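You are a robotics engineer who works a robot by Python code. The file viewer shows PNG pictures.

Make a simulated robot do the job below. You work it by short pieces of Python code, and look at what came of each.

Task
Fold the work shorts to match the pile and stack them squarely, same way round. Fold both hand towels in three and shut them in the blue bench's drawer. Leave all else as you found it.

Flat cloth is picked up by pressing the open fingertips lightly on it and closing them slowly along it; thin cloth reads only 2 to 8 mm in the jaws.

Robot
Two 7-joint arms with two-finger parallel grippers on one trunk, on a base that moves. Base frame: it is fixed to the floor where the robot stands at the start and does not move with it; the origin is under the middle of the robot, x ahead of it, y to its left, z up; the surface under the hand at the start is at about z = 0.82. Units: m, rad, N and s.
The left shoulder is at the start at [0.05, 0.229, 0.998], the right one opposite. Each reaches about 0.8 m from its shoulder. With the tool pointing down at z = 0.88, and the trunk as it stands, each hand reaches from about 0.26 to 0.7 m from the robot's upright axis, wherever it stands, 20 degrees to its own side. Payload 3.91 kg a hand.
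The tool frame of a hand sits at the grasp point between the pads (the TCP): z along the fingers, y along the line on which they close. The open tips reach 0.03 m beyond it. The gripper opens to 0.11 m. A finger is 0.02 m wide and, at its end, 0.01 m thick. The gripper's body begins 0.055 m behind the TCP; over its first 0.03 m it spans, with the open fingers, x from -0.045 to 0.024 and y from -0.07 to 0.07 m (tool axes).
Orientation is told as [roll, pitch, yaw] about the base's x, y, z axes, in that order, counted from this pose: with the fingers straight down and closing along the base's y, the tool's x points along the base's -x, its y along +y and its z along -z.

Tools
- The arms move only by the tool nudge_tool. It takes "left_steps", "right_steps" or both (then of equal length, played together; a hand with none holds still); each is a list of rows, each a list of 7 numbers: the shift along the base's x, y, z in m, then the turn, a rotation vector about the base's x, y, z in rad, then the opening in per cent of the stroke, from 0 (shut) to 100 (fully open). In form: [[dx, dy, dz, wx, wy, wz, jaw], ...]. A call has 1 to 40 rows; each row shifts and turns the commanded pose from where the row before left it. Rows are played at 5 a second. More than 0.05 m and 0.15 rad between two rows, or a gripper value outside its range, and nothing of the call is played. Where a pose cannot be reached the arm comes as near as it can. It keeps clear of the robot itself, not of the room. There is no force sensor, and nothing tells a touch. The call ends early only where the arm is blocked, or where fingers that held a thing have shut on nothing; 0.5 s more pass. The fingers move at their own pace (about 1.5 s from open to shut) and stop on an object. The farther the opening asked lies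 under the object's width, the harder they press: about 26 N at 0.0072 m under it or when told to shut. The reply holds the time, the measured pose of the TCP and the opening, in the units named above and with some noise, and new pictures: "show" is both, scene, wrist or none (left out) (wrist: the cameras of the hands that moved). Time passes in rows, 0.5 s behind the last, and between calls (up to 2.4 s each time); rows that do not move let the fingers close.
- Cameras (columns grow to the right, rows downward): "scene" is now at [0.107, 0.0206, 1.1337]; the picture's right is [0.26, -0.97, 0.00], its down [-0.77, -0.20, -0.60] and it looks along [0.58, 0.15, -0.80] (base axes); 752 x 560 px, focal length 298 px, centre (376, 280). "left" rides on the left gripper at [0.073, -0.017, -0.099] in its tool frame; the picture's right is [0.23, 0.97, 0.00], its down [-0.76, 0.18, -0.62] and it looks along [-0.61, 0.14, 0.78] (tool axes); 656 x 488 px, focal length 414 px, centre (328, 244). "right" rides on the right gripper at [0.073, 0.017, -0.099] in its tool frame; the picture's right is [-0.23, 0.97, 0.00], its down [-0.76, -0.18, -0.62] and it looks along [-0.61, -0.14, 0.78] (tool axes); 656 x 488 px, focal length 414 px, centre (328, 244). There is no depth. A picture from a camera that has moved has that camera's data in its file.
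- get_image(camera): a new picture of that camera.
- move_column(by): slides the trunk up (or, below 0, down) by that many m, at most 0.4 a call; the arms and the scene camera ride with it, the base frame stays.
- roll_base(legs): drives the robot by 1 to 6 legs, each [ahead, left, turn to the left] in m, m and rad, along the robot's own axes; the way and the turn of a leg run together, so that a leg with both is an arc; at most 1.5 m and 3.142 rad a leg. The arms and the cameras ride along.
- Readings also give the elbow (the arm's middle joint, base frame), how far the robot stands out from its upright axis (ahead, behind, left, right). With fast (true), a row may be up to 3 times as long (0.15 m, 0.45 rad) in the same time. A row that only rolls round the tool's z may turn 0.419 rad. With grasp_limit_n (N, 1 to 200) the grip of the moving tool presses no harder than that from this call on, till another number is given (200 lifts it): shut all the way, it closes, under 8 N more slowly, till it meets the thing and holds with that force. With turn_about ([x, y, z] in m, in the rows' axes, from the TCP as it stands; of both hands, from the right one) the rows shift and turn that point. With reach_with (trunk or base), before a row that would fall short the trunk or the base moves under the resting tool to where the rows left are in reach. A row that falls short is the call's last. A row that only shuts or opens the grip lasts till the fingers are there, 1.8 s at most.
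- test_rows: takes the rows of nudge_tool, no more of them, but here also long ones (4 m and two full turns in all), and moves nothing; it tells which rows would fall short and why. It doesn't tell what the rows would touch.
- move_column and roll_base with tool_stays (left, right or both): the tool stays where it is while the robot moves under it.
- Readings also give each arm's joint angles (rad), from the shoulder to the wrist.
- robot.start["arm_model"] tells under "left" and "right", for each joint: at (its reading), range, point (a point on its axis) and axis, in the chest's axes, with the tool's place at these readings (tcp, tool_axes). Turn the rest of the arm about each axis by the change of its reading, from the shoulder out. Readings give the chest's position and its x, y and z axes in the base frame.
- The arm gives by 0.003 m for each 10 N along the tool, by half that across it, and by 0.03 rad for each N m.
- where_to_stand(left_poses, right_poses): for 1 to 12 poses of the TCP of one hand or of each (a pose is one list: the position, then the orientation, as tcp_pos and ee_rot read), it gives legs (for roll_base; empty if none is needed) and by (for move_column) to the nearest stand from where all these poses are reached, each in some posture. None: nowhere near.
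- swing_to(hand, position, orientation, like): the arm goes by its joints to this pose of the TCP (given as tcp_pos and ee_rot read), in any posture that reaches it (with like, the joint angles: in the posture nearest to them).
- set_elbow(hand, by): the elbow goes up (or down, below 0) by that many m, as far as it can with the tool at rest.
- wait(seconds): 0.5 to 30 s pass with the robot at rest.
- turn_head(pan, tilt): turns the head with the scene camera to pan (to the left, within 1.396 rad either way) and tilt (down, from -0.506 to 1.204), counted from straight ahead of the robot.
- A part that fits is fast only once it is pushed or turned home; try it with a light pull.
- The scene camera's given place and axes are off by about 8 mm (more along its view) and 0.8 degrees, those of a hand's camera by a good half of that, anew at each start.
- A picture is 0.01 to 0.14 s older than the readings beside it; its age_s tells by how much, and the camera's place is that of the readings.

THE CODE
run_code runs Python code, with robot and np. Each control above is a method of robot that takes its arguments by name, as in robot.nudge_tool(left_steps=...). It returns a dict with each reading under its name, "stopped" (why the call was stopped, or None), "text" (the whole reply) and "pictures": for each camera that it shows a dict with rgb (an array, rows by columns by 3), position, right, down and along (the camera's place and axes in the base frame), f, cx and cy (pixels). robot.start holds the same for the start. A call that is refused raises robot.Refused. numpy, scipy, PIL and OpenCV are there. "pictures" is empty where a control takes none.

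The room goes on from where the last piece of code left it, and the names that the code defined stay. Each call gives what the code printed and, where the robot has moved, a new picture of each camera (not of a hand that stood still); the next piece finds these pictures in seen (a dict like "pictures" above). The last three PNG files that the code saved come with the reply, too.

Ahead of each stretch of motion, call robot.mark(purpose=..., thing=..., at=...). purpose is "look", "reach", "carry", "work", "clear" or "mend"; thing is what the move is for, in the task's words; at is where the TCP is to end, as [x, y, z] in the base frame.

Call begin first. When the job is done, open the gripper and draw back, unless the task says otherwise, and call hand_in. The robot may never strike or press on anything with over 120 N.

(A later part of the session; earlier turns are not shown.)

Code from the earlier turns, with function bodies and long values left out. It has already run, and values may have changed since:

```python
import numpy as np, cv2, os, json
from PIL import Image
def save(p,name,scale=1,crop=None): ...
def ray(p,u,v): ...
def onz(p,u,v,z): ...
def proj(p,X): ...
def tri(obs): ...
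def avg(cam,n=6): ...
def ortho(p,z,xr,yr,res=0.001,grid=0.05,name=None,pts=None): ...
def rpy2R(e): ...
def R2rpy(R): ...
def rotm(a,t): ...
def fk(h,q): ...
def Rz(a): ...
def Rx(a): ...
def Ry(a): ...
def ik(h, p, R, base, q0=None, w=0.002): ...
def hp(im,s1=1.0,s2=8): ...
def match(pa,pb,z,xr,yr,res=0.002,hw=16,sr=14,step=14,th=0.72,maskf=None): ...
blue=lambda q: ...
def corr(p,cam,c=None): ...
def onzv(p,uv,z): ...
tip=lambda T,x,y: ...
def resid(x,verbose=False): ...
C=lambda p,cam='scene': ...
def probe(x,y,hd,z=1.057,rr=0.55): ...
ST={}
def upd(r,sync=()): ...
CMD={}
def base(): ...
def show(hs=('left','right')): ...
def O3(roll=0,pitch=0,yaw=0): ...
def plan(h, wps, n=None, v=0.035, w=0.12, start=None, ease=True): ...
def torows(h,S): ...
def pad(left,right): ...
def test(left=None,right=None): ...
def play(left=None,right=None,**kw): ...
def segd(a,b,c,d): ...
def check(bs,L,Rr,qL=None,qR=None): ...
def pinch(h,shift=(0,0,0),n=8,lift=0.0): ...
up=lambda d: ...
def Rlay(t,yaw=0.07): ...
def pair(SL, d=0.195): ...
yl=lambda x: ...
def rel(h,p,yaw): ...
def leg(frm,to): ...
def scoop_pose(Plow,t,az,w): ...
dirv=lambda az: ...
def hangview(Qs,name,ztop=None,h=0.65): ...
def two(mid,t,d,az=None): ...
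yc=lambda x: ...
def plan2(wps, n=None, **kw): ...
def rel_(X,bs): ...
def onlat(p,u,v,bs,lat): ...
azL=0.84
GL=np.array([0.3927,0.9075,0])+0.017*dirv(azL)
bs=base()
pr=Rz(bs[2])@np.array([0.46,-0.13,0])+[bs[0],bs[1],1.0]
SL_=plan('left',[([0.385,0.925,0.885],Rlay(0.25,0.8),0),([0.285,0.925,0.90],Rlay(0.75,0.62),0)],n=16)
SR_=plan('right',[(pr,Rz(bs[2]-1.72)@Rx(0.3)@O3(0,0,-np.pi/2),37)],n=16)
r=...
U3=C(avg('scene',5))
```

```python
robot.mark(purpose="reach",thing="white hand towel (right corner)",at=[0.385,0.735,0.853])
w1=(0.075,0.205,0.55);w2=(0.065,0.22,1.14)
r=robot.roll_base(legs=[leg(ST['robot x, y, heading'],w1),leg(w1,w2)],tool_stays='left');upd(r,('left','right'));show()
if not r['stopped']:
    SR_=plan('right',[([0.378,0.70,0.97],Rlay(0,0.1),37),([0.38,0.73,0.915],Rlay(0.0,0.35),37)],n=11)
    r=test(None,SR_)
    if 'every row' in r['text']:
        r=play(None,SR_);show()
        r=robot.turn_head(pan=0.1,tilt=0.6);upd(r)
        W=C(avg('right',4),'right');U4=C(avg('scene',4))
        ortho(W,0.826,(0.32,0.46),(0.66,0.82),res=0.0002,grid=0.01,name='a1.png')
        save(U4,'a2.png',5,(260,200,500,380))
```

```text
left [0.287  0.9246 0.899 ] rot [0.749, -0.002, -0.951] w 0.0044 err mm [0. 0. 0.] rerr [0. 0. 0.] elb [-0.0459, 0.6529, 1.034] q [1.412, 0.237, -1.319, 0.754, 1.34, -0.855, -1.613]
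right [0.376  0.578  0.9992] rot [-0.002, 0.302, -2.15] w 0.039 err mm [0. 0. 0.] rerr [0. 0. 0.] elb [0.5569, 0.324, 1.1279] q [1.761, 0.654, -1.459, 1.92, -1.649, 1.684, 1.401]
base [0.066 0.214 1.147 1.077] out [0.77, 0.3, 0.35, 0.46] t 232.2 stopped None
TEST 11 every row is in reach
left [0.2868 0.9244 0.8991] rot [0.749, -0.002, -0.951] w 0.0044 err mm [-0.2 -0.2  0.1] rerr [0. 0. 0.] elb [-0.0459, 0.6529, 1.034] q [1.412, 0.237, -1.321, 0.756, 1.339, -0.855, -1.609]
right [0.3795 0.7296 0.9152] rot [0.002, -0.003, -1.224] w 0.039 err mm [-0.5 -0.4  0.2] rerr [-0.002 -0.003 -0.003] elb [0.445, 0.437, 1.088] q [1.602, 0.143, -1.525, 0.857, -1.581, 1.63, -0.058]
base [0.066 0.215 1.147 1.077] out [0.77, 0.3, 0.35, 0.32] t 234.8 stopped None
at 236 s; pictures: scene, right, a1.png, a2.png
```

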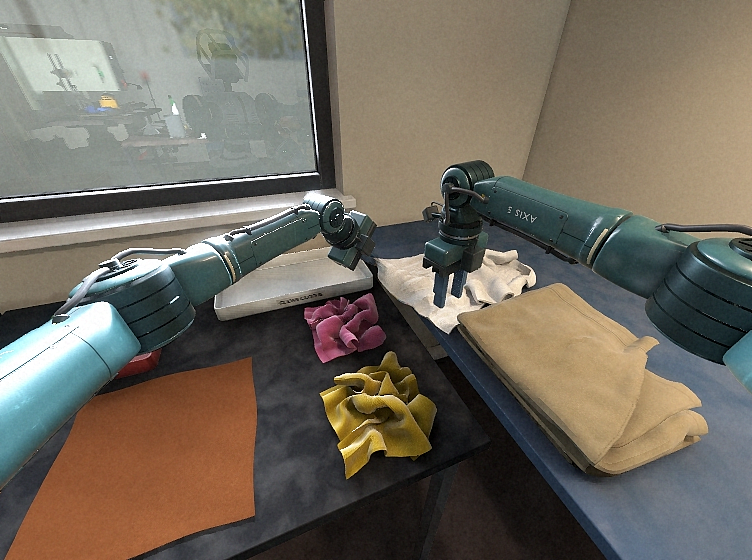

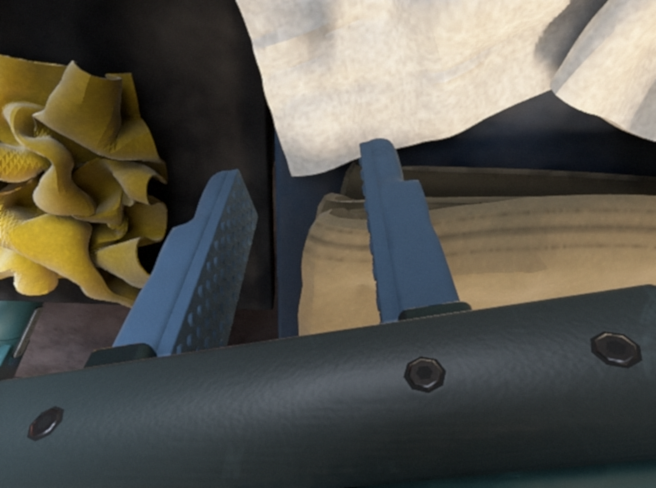

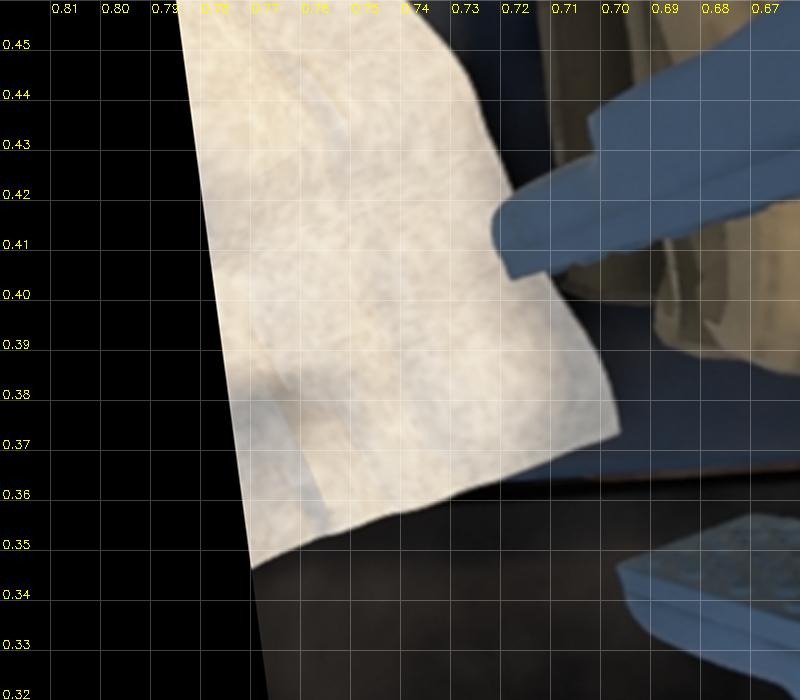

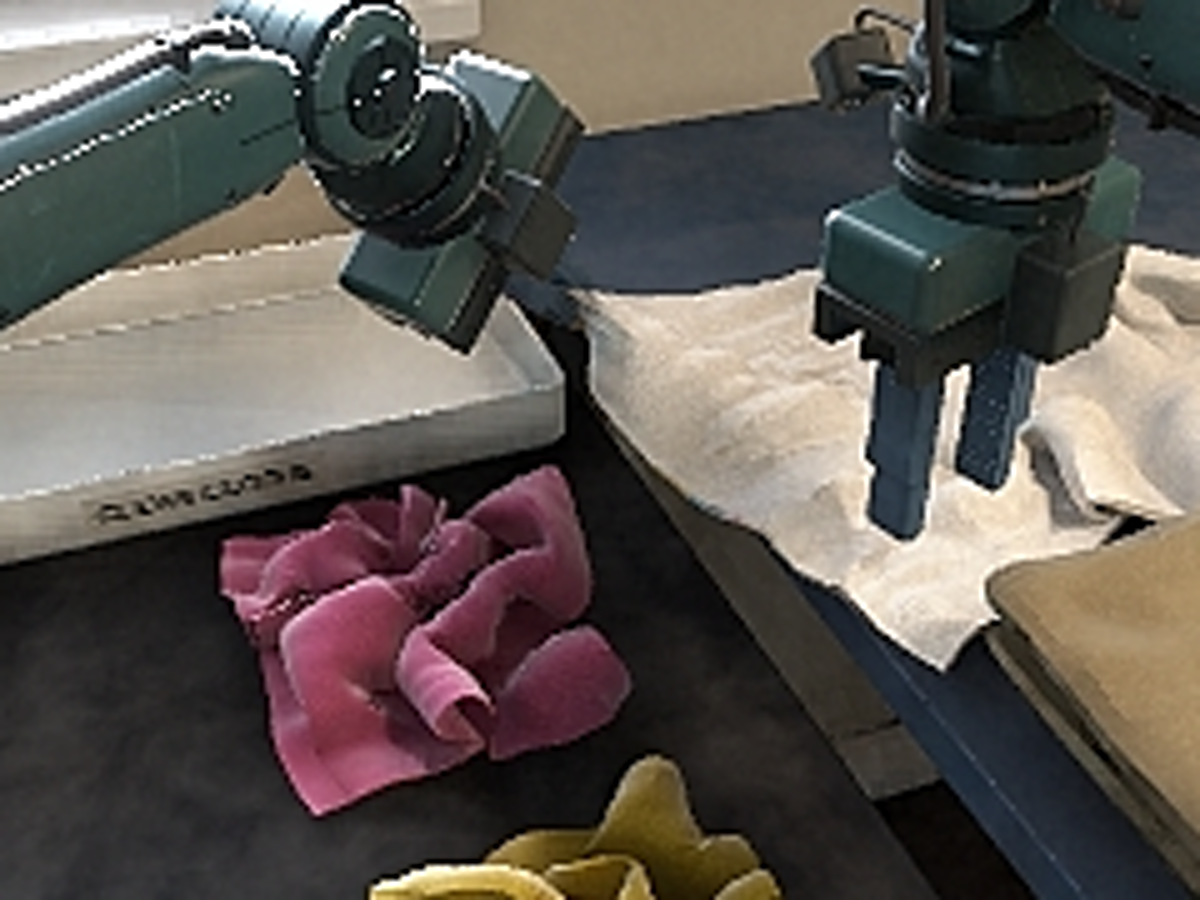

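```python
azR=0.35;GR=np.array([0.381,0.7245,0]);RR=Rlay(0.02,azR)
SR_=[[GR+up(z),RR,37] for z in (0.9,0.882,0.868,0.858,0.8515,0.8515)]
r=play(None,SR_);show(['right'])
```

```text
right [0.3809 0.7246 0.8528] rot [0.016, 0.0, -1.218] w 0.039 err mm [-0.1  0.1  1.3] rerr [-0.001  0.004  0.003] elb [0.4521, 0.433, 1.0571] q [1.504, 0.169, -1.567, 0.911, -1.634, 1.525, -0.035]
base [0.066 0.215 1.147 1.077] out [0.77, 0.3, 0.35, 0.32] t 237.7 stopped None
at 238 s; pictures: scene, right
```

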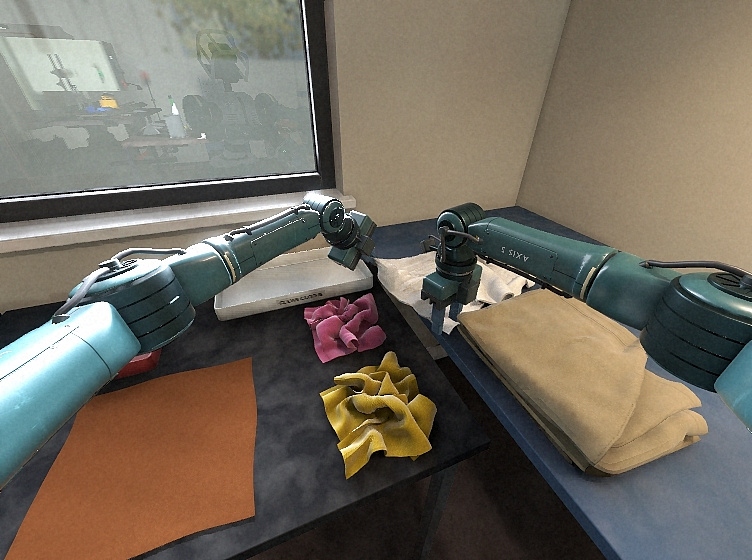

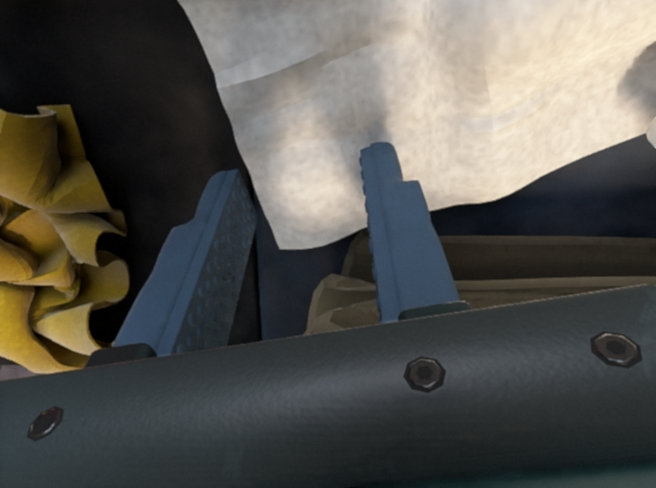

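```python
robot.mark(purpose="work",thing="white hand towel (pinch the right corner)",at=list(GR+0.016*dirv(azR)+up(0.852)))
r=play(None,pinch('right',0.016*dirv(azR),n=6));show(['right'])
if ST['right_width']>0.002 and not r['stopped']:
    robot.mark(purpose="carry",thing="white hand towel",at=[0.385,0.74,1.39])
    SL_=plan('left',[([0.285,0.925,0.93],Rlay(0.78,0.58),0),([0.275,0.93,1.03],Rlay(0.85,0.55),0)],n=11)
    SR_=plan('right',[([0.39,0.74,0.90],Rlay(0.15,0.42),0),([0.385,0.745,1.03],Rlay(0.5,0.55),0)],n=11)
    r=test(SL_,SR_)
    if 'every row' in r['text']:
        r=play(SL_,SR_)
        r=robot.move_column(by=0.19);upd(r,('left','right'));show()
```

```text
right [0.3955 0.7296 0.8528] rot [0.021, 0.002, -1.22] w 0.0047 err mm [-0.5 -0.4  1.3] rerr [ 0.002 -0.     0.001] elb [0.451, 0.4341, 1.058] q [1.506, 0.164, -1.567, 0.853, -1.634, 1.52, -0.086]
base [0.066 0.215 1.147 1.077] out [0.77, 0.3, 0.35, 0.32] t 239.4 stopped None
TEST 11 every row is in reach
left [0.2747 0.9304 1.2187] rot [0.848, 0.0, -1.024] w 0.0044 err mm [0. 0. 0.] rerr [0. 0. 0.] elb [-0.0641, 0.6599, 1.2749] q [1.571, 0.298, -1.218, 0.806, 1.433, -0.981, -1.714]
right [0.3852 0.7451 1.2193] rot [0.496, -0.002, -1.019] w 0.0047 err mm [0. 0. 0.] rerr [0. 0. 0.] elb [0.438, 0.4289, 1.3502] q [1.843, 0.131, -1.635, 1.068, -1.817, 1.648, -0.084]
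base [0.066 0.215 1.147 1.268] out [0.77, 0.3, 0.37, 0.32] t 245.1 stopped None
at 245 s; pictures: scene, right, left
```

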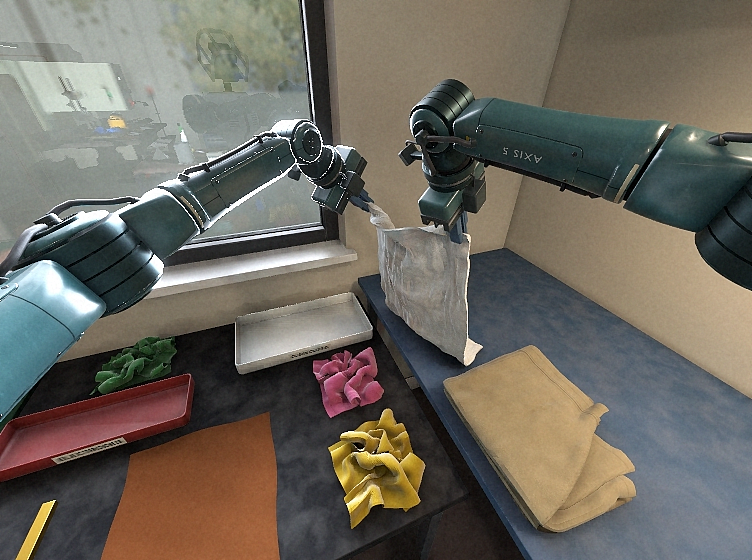

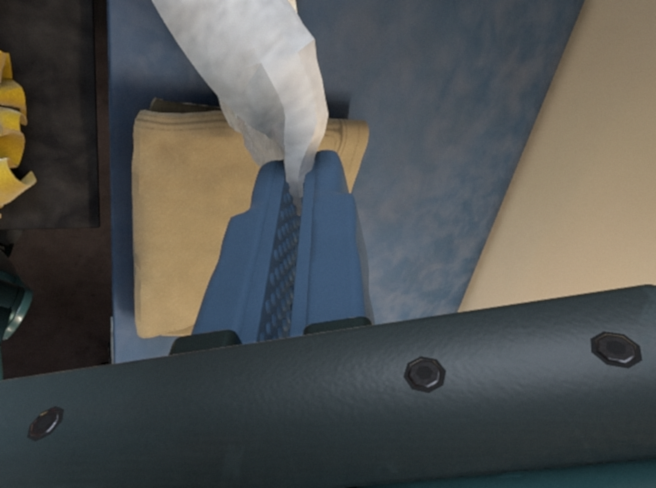

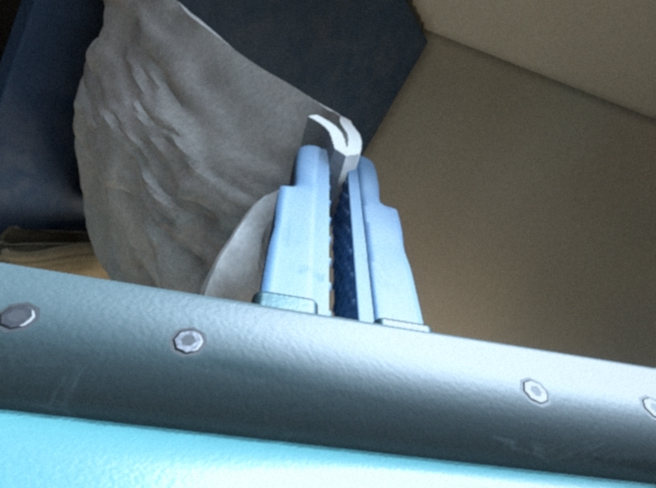

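```python
bs=base();mid=np.array([bs[0],bs[1],0])+0.52*dirv(bs[2])+up(1.42)
a,b=two(mid,1.0,0.25,az=bs[2])
SL_=plan('left',[([0.272,0.925,1.33],Rlay(1.05,0.58),0),([0.255,0.89,1.41],Rlay(1.1,0.66),0),(a[0],a[1],0)],n=22)
SR_=plan('right',[([0.392,0.738,1.33],Rlay(0.85,0.58),0),([0.398,0.705,1.41],Rlay(1.0,0.66),0),(b[0],b[1],0)],n=22)
print(np.round([np.linalg.norm(l[0]-r_[0]) for l,r_ in zip(SL_,SR_)],3))
r=test(SL_,SR_)
```

```text
[0.216 0.217 0.217 0.218 0.219 0.22  0.221 0.222 0.223 0.224 0.227 0.229
 0.23  0.231 0.232 0.234 0.235 0.238 0.24  0.243 0.246 0.25 ]
TEST 22 every row is in reach
at 246 s; pictures: scene
```

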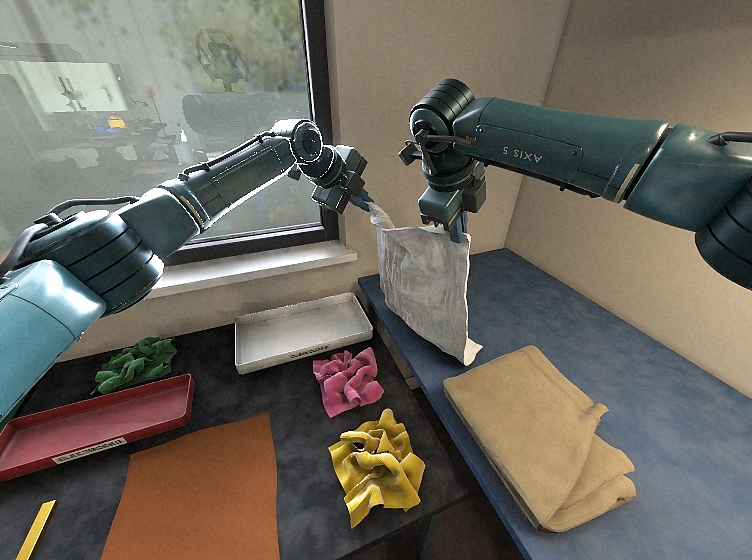

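```python
r=play(SL_,SR_);show()
U5=C(avg('scene',2));hangview(U5,'a1.png')
```

```text
left [0.1667 0.7385 1.4211] rot [1.002, -0.003, -0.424] w 0.0044 err mm [ 0.7 -1.6  1.1] rerr [ 0.001 -0.004 -0.   ] elb [-0.166, 0.636, 1.391] q [2.028, 0.59, -1.272, 1.785, 1.129, -1.639, -0.456]
right [0.3936 0.6371 1.4201] rot [1.004, 0.004, -0.426] w 0.0047 err mm [-0.3 -0.2  0.1] rerr [ 0.005  0.002 -0.002] elb [0.5311, 0.2919, 1.4261] q [2.206, 0.614, -1.504, 1.782, -1.894, 1.487, -0.398]
base [0.066 0.214 1.147 1.268] out [0.56, 0.3, 0.45, 0.45] t 252.0 stopped None
tips [0.17714318 0.76151834 1.40494152] [0.40399971 0.66017344 1.40399217] 0.24846463303859023
at 252 s; pictures: scene, right, left, a1.png
```

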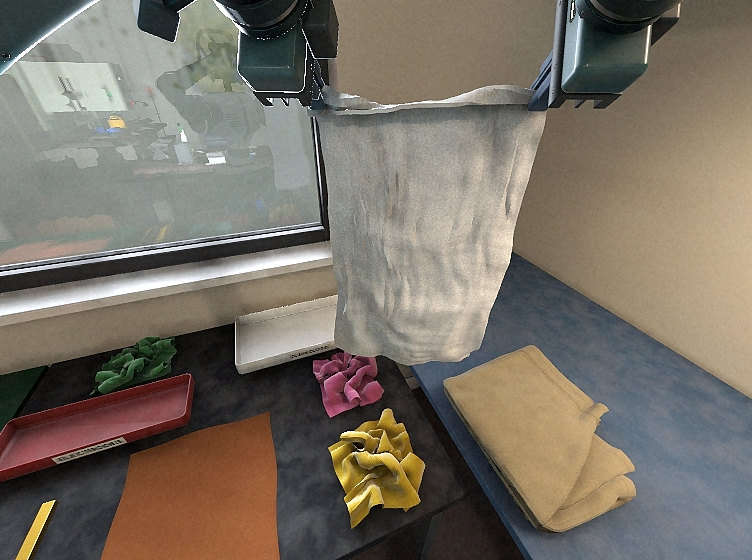

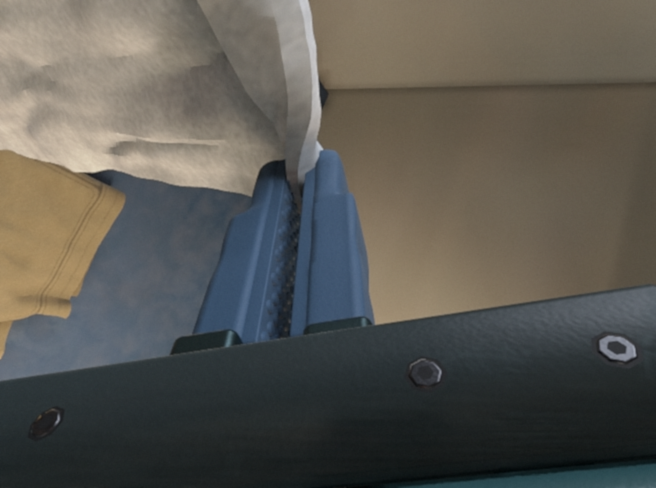

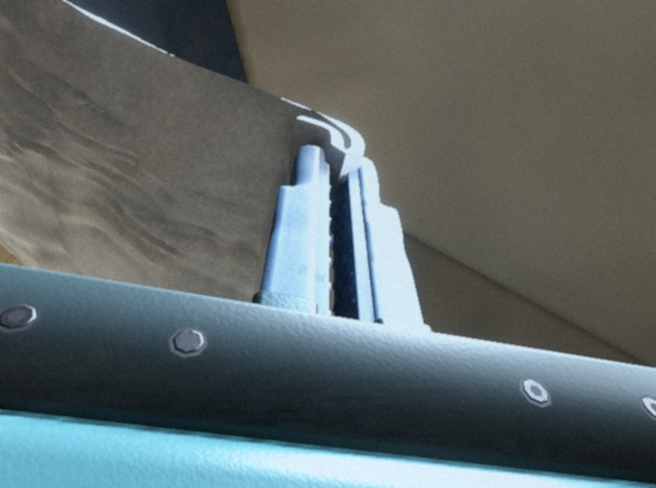

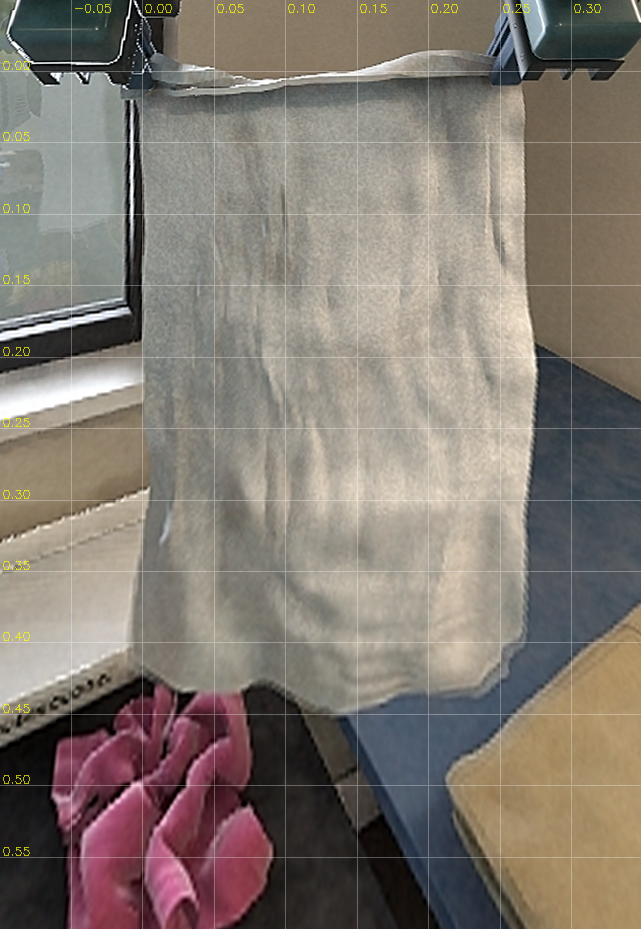

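```python
robot.mark(purpose="carry",thing="white hand towel (lay it flat on the bench)",at=[0.48,0.35,1.15])
r=robot.roll_base(legs=[leg(ST['robot x, y, heading'],(0.055,0.195,0.065))]);upd(r,('left','right'));show()
r=robot.turn_head(pan=0.0,tilt=0.6);upd(r)
U6=C(avg('scene',2));hangview(U6,'a1.png')
ortho(U6,0.83,(0.35,0.85),(-0.3,0.75),res=0.001,name='a2.png')
```

```text
left [0.5649 0.3492 1.4213] rot [1.0, 0.0, -1.515] w 0.0044 err mm [0. 0. 0.] rerr [0. 0. 0.] elb [0.3221, 0.597, 1.392] q [2.032, 0.588, -1.274, 1.782, 1.131, -1.644, -0.457]
right [0.579  0.1011 1.4203] rot [1.006, 0.0, -1.516] w 0.0044 err mm [0. 0. 0.] rerr [0. 0. 0.] elb [0.3351, -0.18, 1.426] q [2.208, 0.614, -1.504, 1.782, -1.894, 1.487, -0.401]
base [0.054 0.198 0.047 1.267] out [0.55, 0.3, 0.45, 0.45] t 255.8 stopped None
tips [0.59040304 0.35054017 1.40499096] [0.60445605 0.10226    1.40406674] 0.2486775640332342
at 257 s; pictures: scene, right, left, a1.png, a2.png
```

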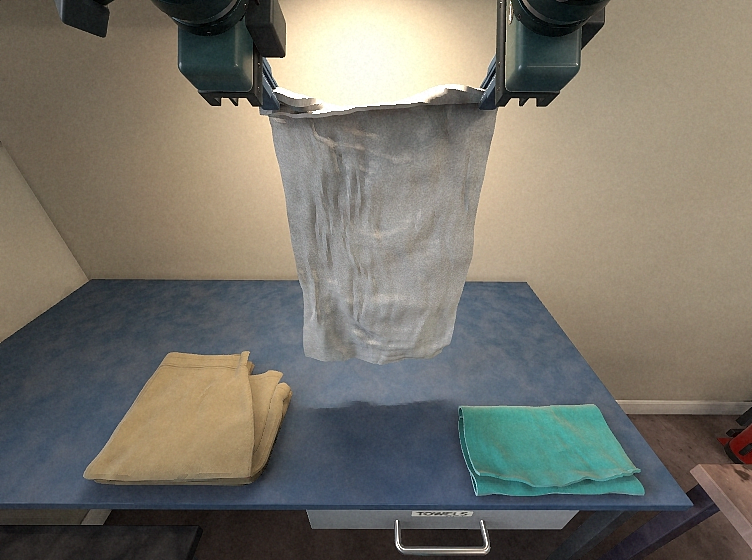

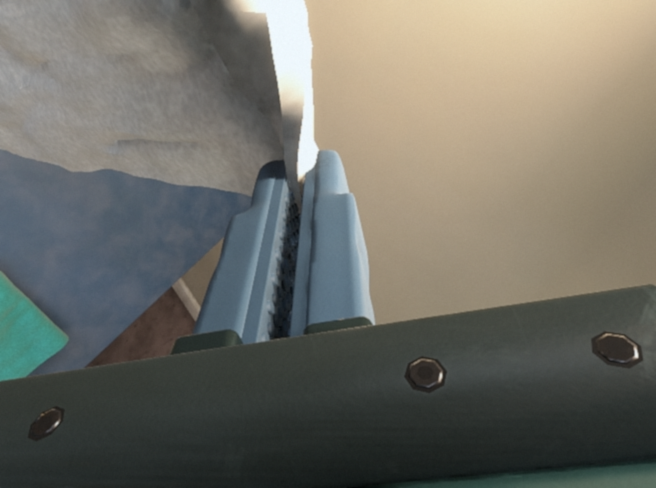

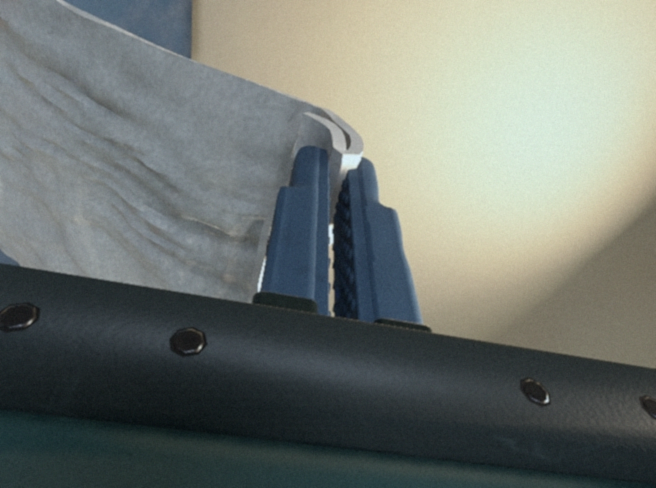

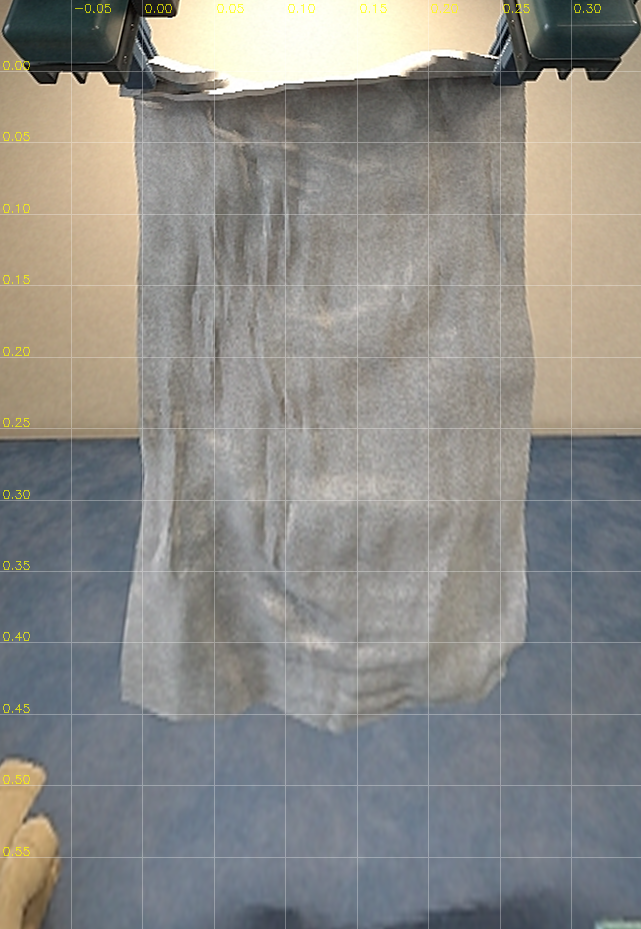

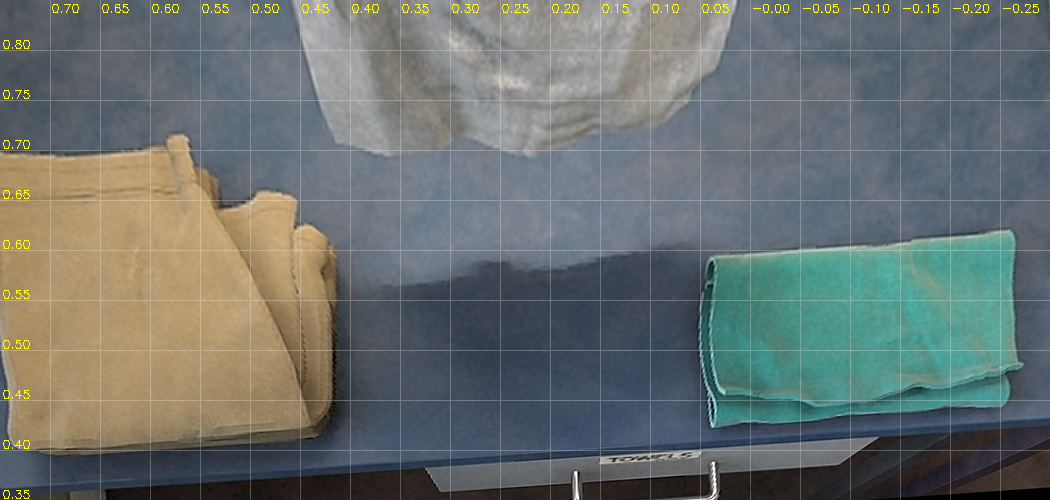

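```python
Y0=0.232
SL_,SR_=plan2([(0.71,1.40,1.08,0.252,0),(0.815,1.35,1.12,0.254,0)],n=14)
r=test(SL_,SR_)
if 'every row' in r['text']:
    r=play(SL_,SR_)
    SL_,SR_=plan2([(0.76,1.295,1.1,0.254,0),(0.62,1.195,0.95,0.254,0),(0.50,1.145,0.65,0.254,0)],n=20)
    r=test(SL_,SR_)
    if 'every row' in r['text']:
        r=play(SL_,SR_);show()
        W=C(avg('right',2),'right');WL=C(avg('left',2),'left')
        a=ortho(WL,0.824,(0.55,0.87),(0.03,0.45),res=0.0007,grid=0.02);b=ortho(W,0.824,(0.55,0.87),(0.03,0.45),res=0.0007,grid=0.02)
        Image.fromarray(np.hstack([a,b])).save('a1.png')
```

```text
TEST 14 every row is in reach
TEST 20 every row is in reach
left [0.4921 0.3556 1.1448] rot [0.653, 0.005, -1.508] w 0.0044 err mm [ 0.3  0.1 -0.2] rerr [ 0.005 -0.003 -0.002] elb [0.3192, 0.641, 1.268] q [1.566, 0.766, -1.457, 2.255, 0.984, -1.606, -0.108]
right [0.5081 0.1015 1.1449] rot [0.649, 0.003, -1.506] w 0.0044 err mm [-0.1 -0.5 -0.1] rerr [ 0.003  0.001 -0.   ] elb [0.365, -0.2038, 1.322] q [1.806, 0.716, -1.712, 2.225, -2.073, 1.435, -0.016]
base [0.054 0.198 0.047 1.267] out [0.48, 0.3, 0.49, 0.48] t 267.6 stopped None
at 268 s; pictures: scene, right, left, a1.png
```

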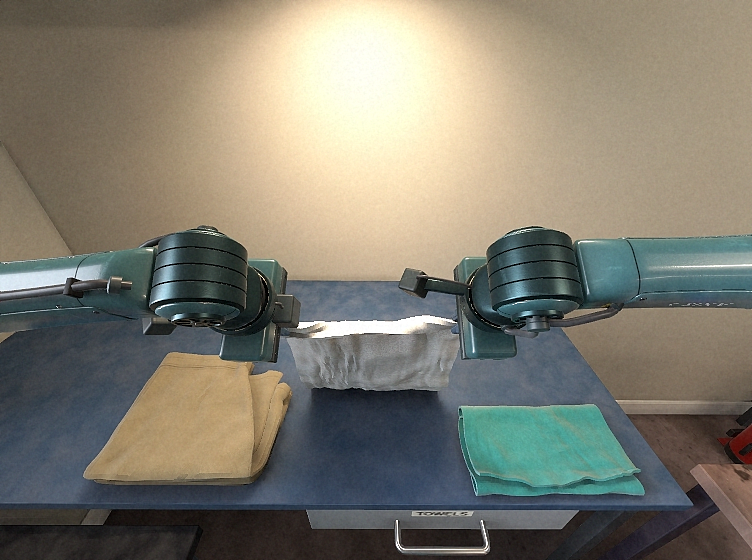

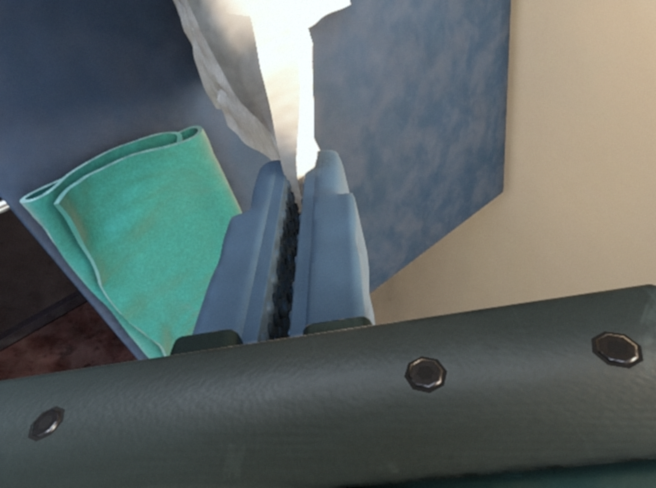

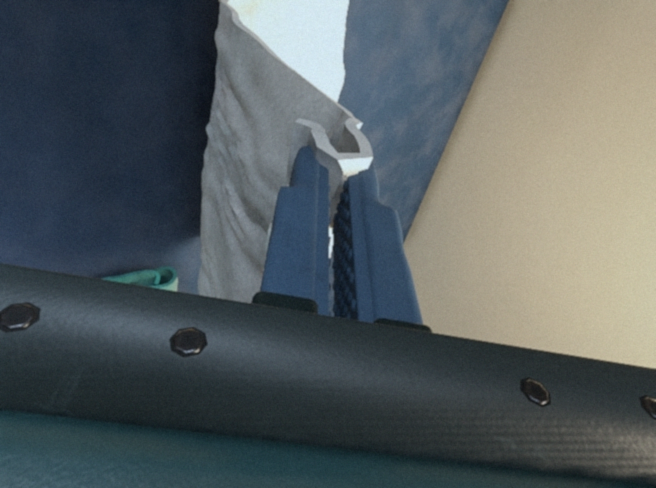

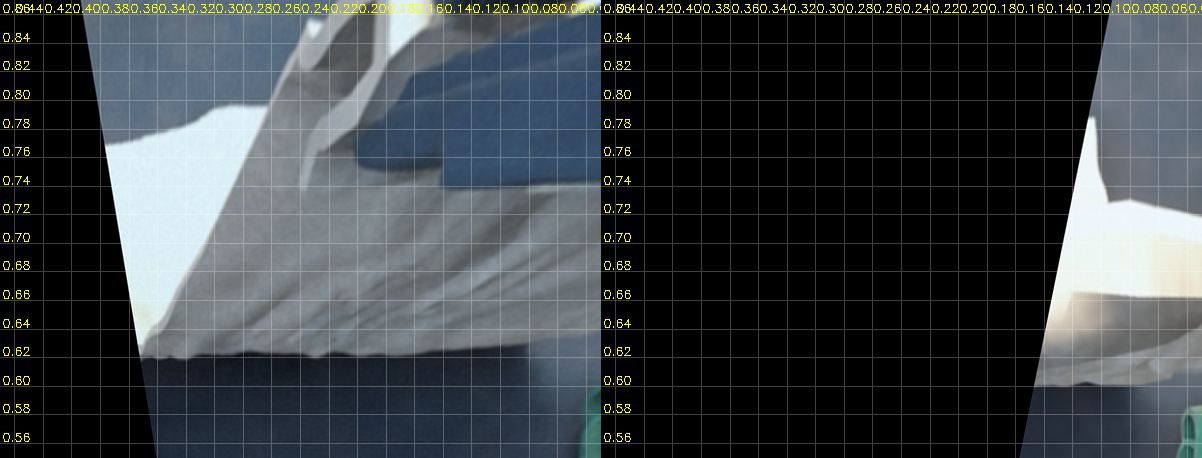

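```python
robot.mark(purpose="work",thing="white hand towel (fold the near third over)",at=[0.562,0.36,0.868])
r=robot.move_column(by=-0.135);upd(r,('left','right'))
SL_,SR_=plan2([(0.46,0.97,0.3,0.254,0),(0.505,0.935,-0.1,0.254,0),(0.555,0.893,-0.38,0.254,0),(0.568,0.869,-0.47,0.254,0)],n=17)
r=test(SL_,SR_)
if 'every row' in r['text']:
    r=play(SL_,SR_);show()
    r=robot.turn_head(pan=0.05,tilt=0.8);upd(r)
    Q=C(avg('scene',3));ortho(Q,0.828,(0.36,0.86),(0.0,0.48),res=0.0006,grid=0.02,name='a1.png')
```

```text
TEST 17 every row is in reach
left [0.5583 0.3599 0.8685] rot [-0.468, -0.003, -1.503] w 0.0044 err mm [-1.5 -0.  -0.5] rerr [-0.003 -0.002  0.003] elb [0.3839, 0.514, 1.071] q [1.363, 0.293, -1.485, 0.927, 1.686, -1.84, -0.895]
right [0.5758 0.1061 0.8681] rot [-0.466, 0.0, -1.503] w 0.0044 err mm [-0.4 -0.3 -0.9] rerr [ 0.    -0.004  0.003] elb [0.422, -0.06, 1.095] q [1.456, 0.218, -1.703, 0.853, -1.281, 1.759, -0.948]
base [0.053 0.198 0.047 1.132] out [0.66, 0.3, 0.36, 0.34] t 274.4 stopped None
at 275 s; pictures: scene, right, left, a1.png
```

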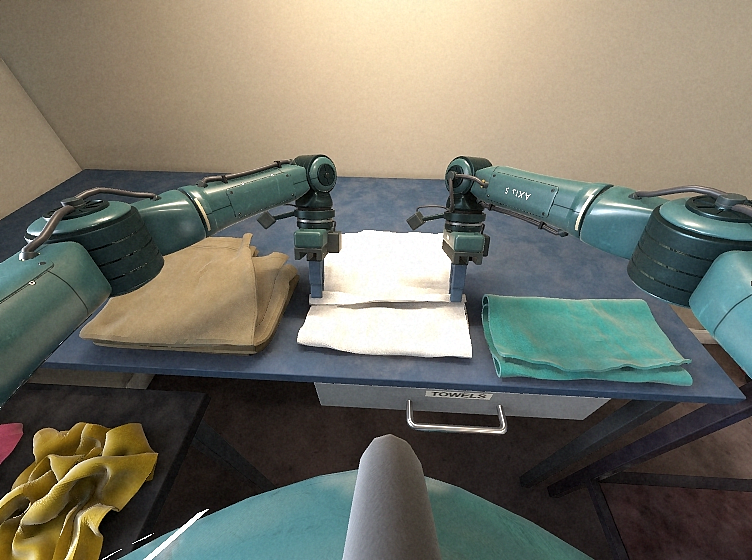

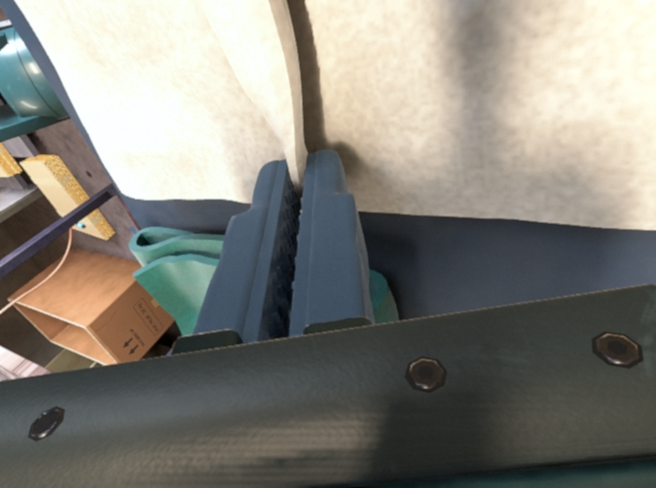

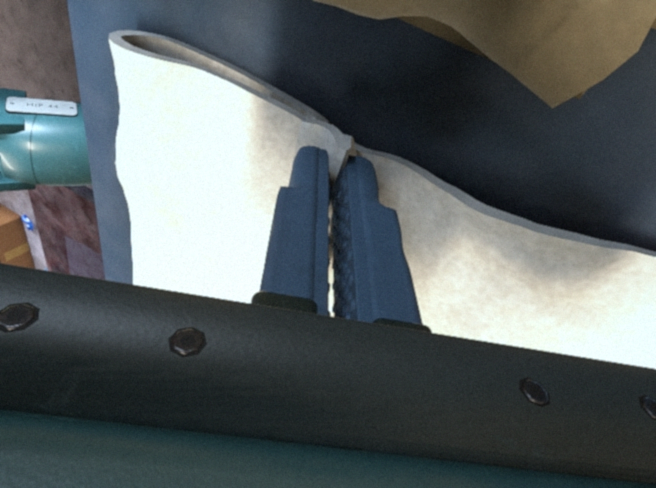

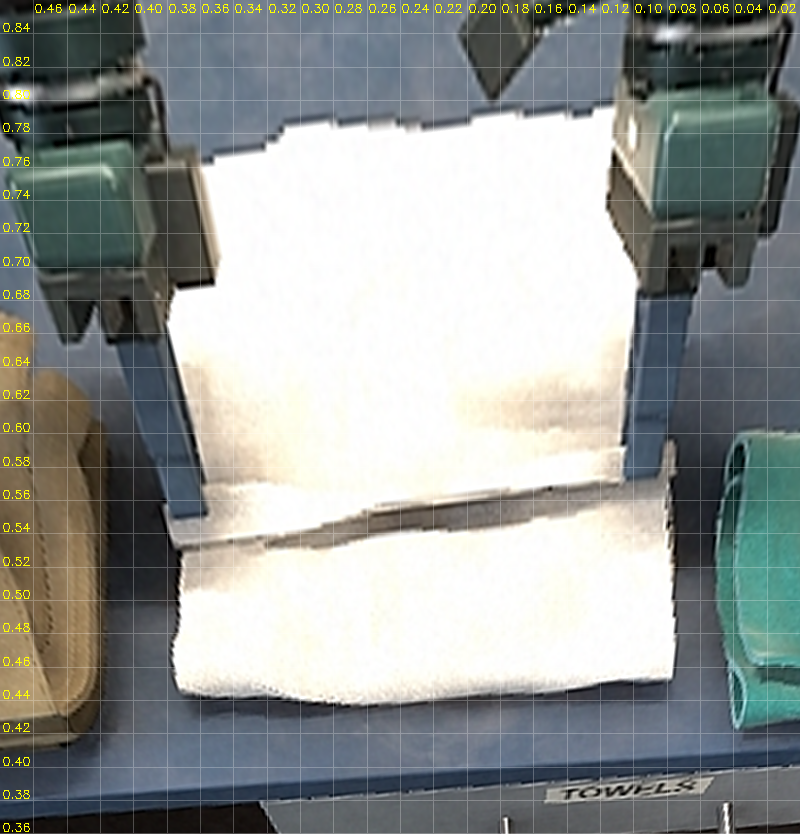

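```python
robot.mark(purpose="clear",thing="white hand towel",at=[0.645,0.36,0.905])
SL_,SR_=plan2([(0.569,0.87,-0.4,0.254,18),(0.558,0.877,-0.1,0.254,50),(0.553,0.866,0.0,0.254,62),(0.60,0.866,0.0,0.254,55),(0.635,0.868,0.0,0.254,42),(0.648,0.905,0,0.254,37)],n=17,ease=False)
r=test(SL_,SR_)
if 'every row' in r['text']:
    r=play(SL_,SR_)
    robot.mark(purpose="reach",thing="white hand towel (far corners)",at=[0.745,0.37,0.853])
    r=robot.roll_base(legs=[leg(ST['robot x, y, heading'],(0.145,0.205,0.055))]);upd(r,('left','right'));show()
    Q=C(avg('scene',3));ortho(Q,0.828,(0.36,0.86),(0.0,0.48),res=0.0006,grid=0.02,name='a1.png')
    W=C(avg('right',2),'right');WL=C(avg('left',2),'left')
    a=ortho(WL,0.824,(0.68,0.83),(0.28,0.44),res=0.0003,grid=0.01);b=ortho(W,0.824,(0.68,0.83),(0.05,0.21),res=0.0003,grid=0.01)
    Image.fromarray(np.hstack([a,b])).save('a2.png')
```

```text
TEST 17 every row is in reach
left [0.7269 0.3769 0.9039] rot [0.0, -0.002, -1.494] w 0.0411 err mm [0. 0. 0.] rerr [0. 0. 0.] elb [0.4719, 0.536, 1.1001] q [1.456, 0.332, -1.48, 1.019, 1.452, -1.557, -0.871]
right [0.7467 0.1235 0.9044] rot [0.0, -0.007, -1.496] w 0.0411 err mm [0. 0. 0.] rerr [0. 0. 0.] elb [0.5149, -0.063, 1.1279] q [1.566, 0.258, -1.712, 0.949, -1.496, 1.457, -0.899]
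base [0.143 0.205 0.054 1.132] out [0.66, 0.3, 0.38, 0.36] t 281.0 stopped None
at 281 s; pictures: scene, right, left, a1.png, a2.png
```

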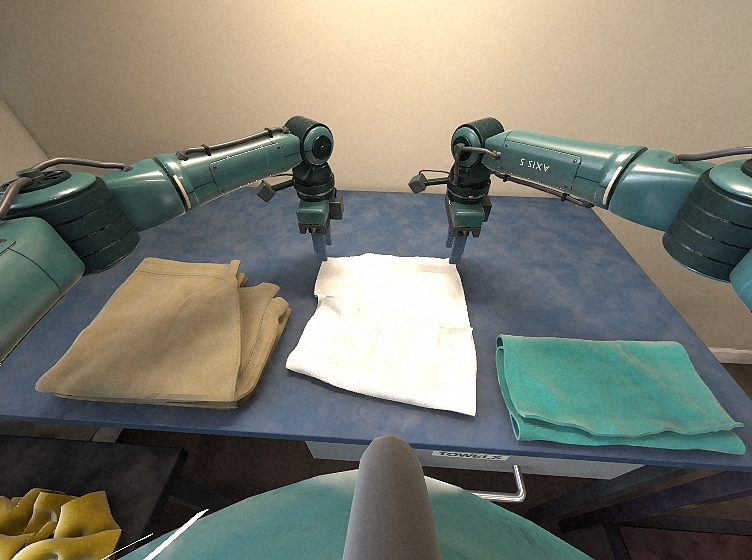

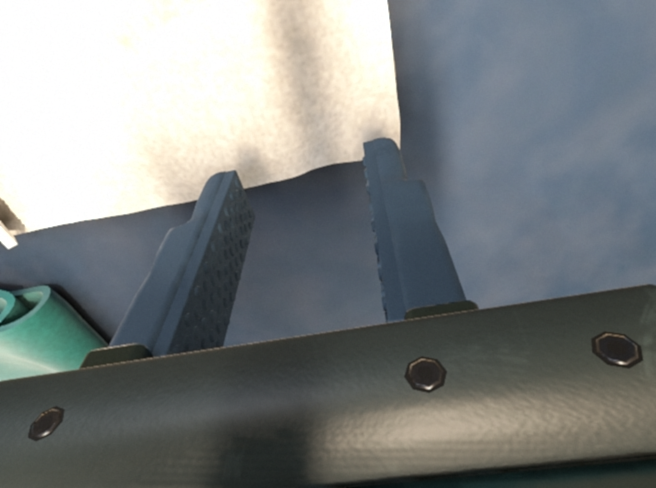

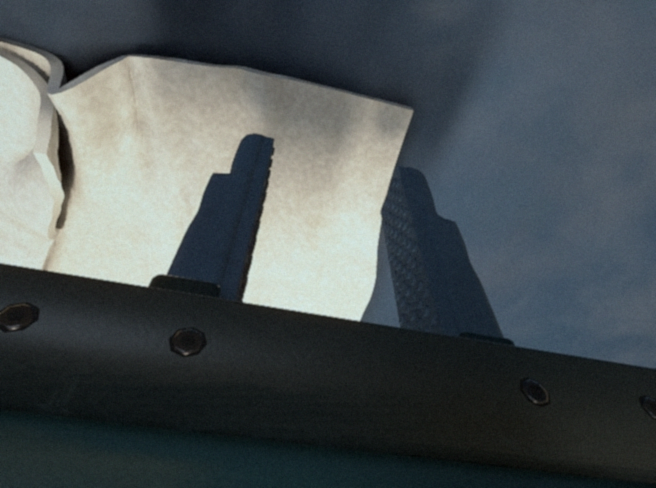

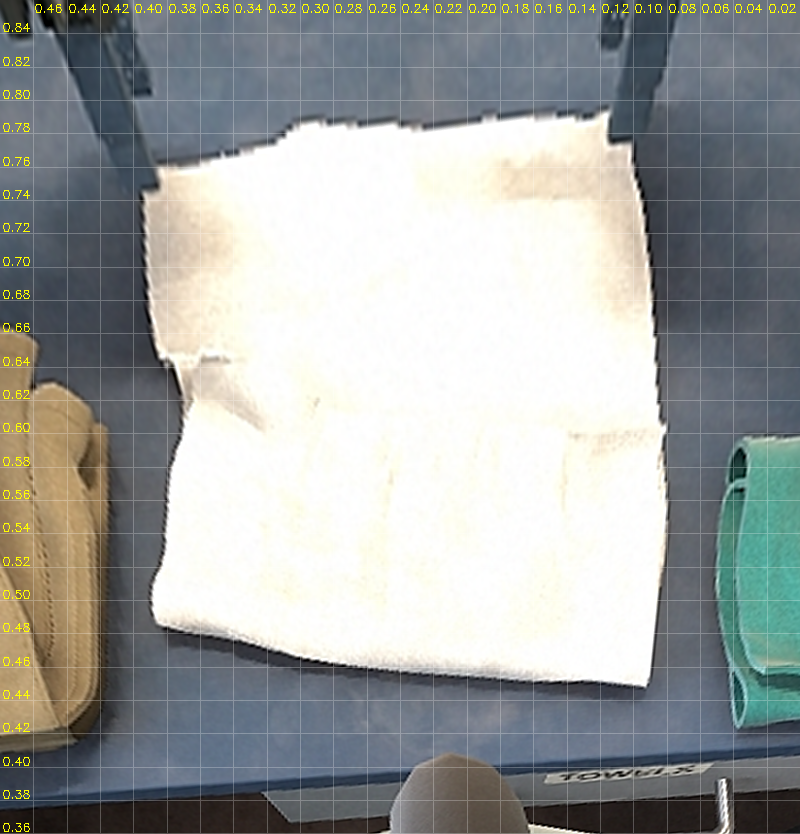

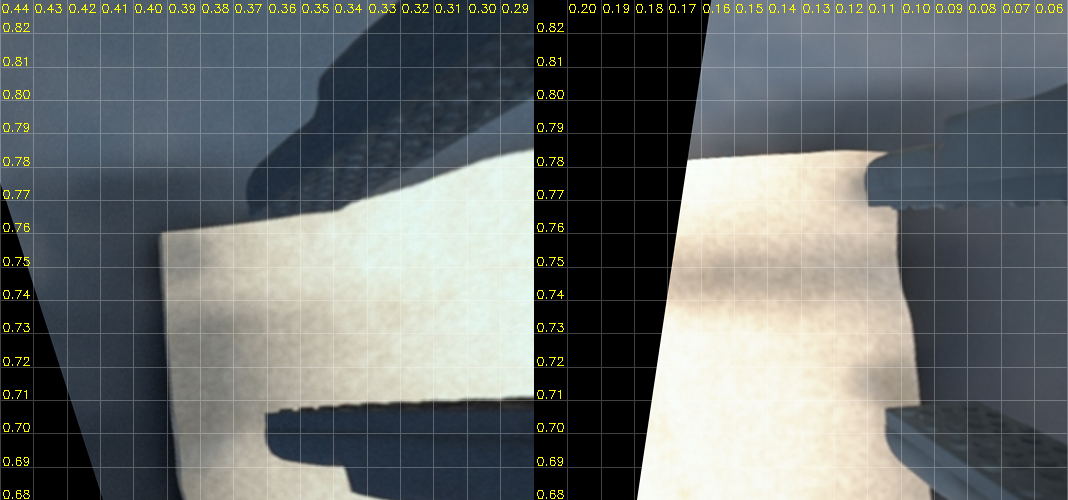

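```python
def enh(p,g=2.2):
    q=dict(p);q['rgb']=(255*(p['rgb']/255.)**g).astype(np.uint8);return q
Q=C(avg('scene',8));save(enh(Q,3),'a1.png',6,(275,240,490,425))
WL=C(avg('left',6),'left');save(WL,'a2.png',4,(0,0,260,280))
print(tri([(Q,314,294.5),(WL,130,57)]),tri([(Q,318,305),(WL,50,95)]))
```

```text
(array([0.64470141, 0.38110165, 0.8298765 ]), [array([ 1.2, -0.5]), array([-3.3, -7. ])]) (array([0.61634736, 0.36186406, 0.83619681]), [array([ 2.6, -1.2]), array([ -8.1, -13.8])])
at 281 s; pictures: a1.png, a2.png
```

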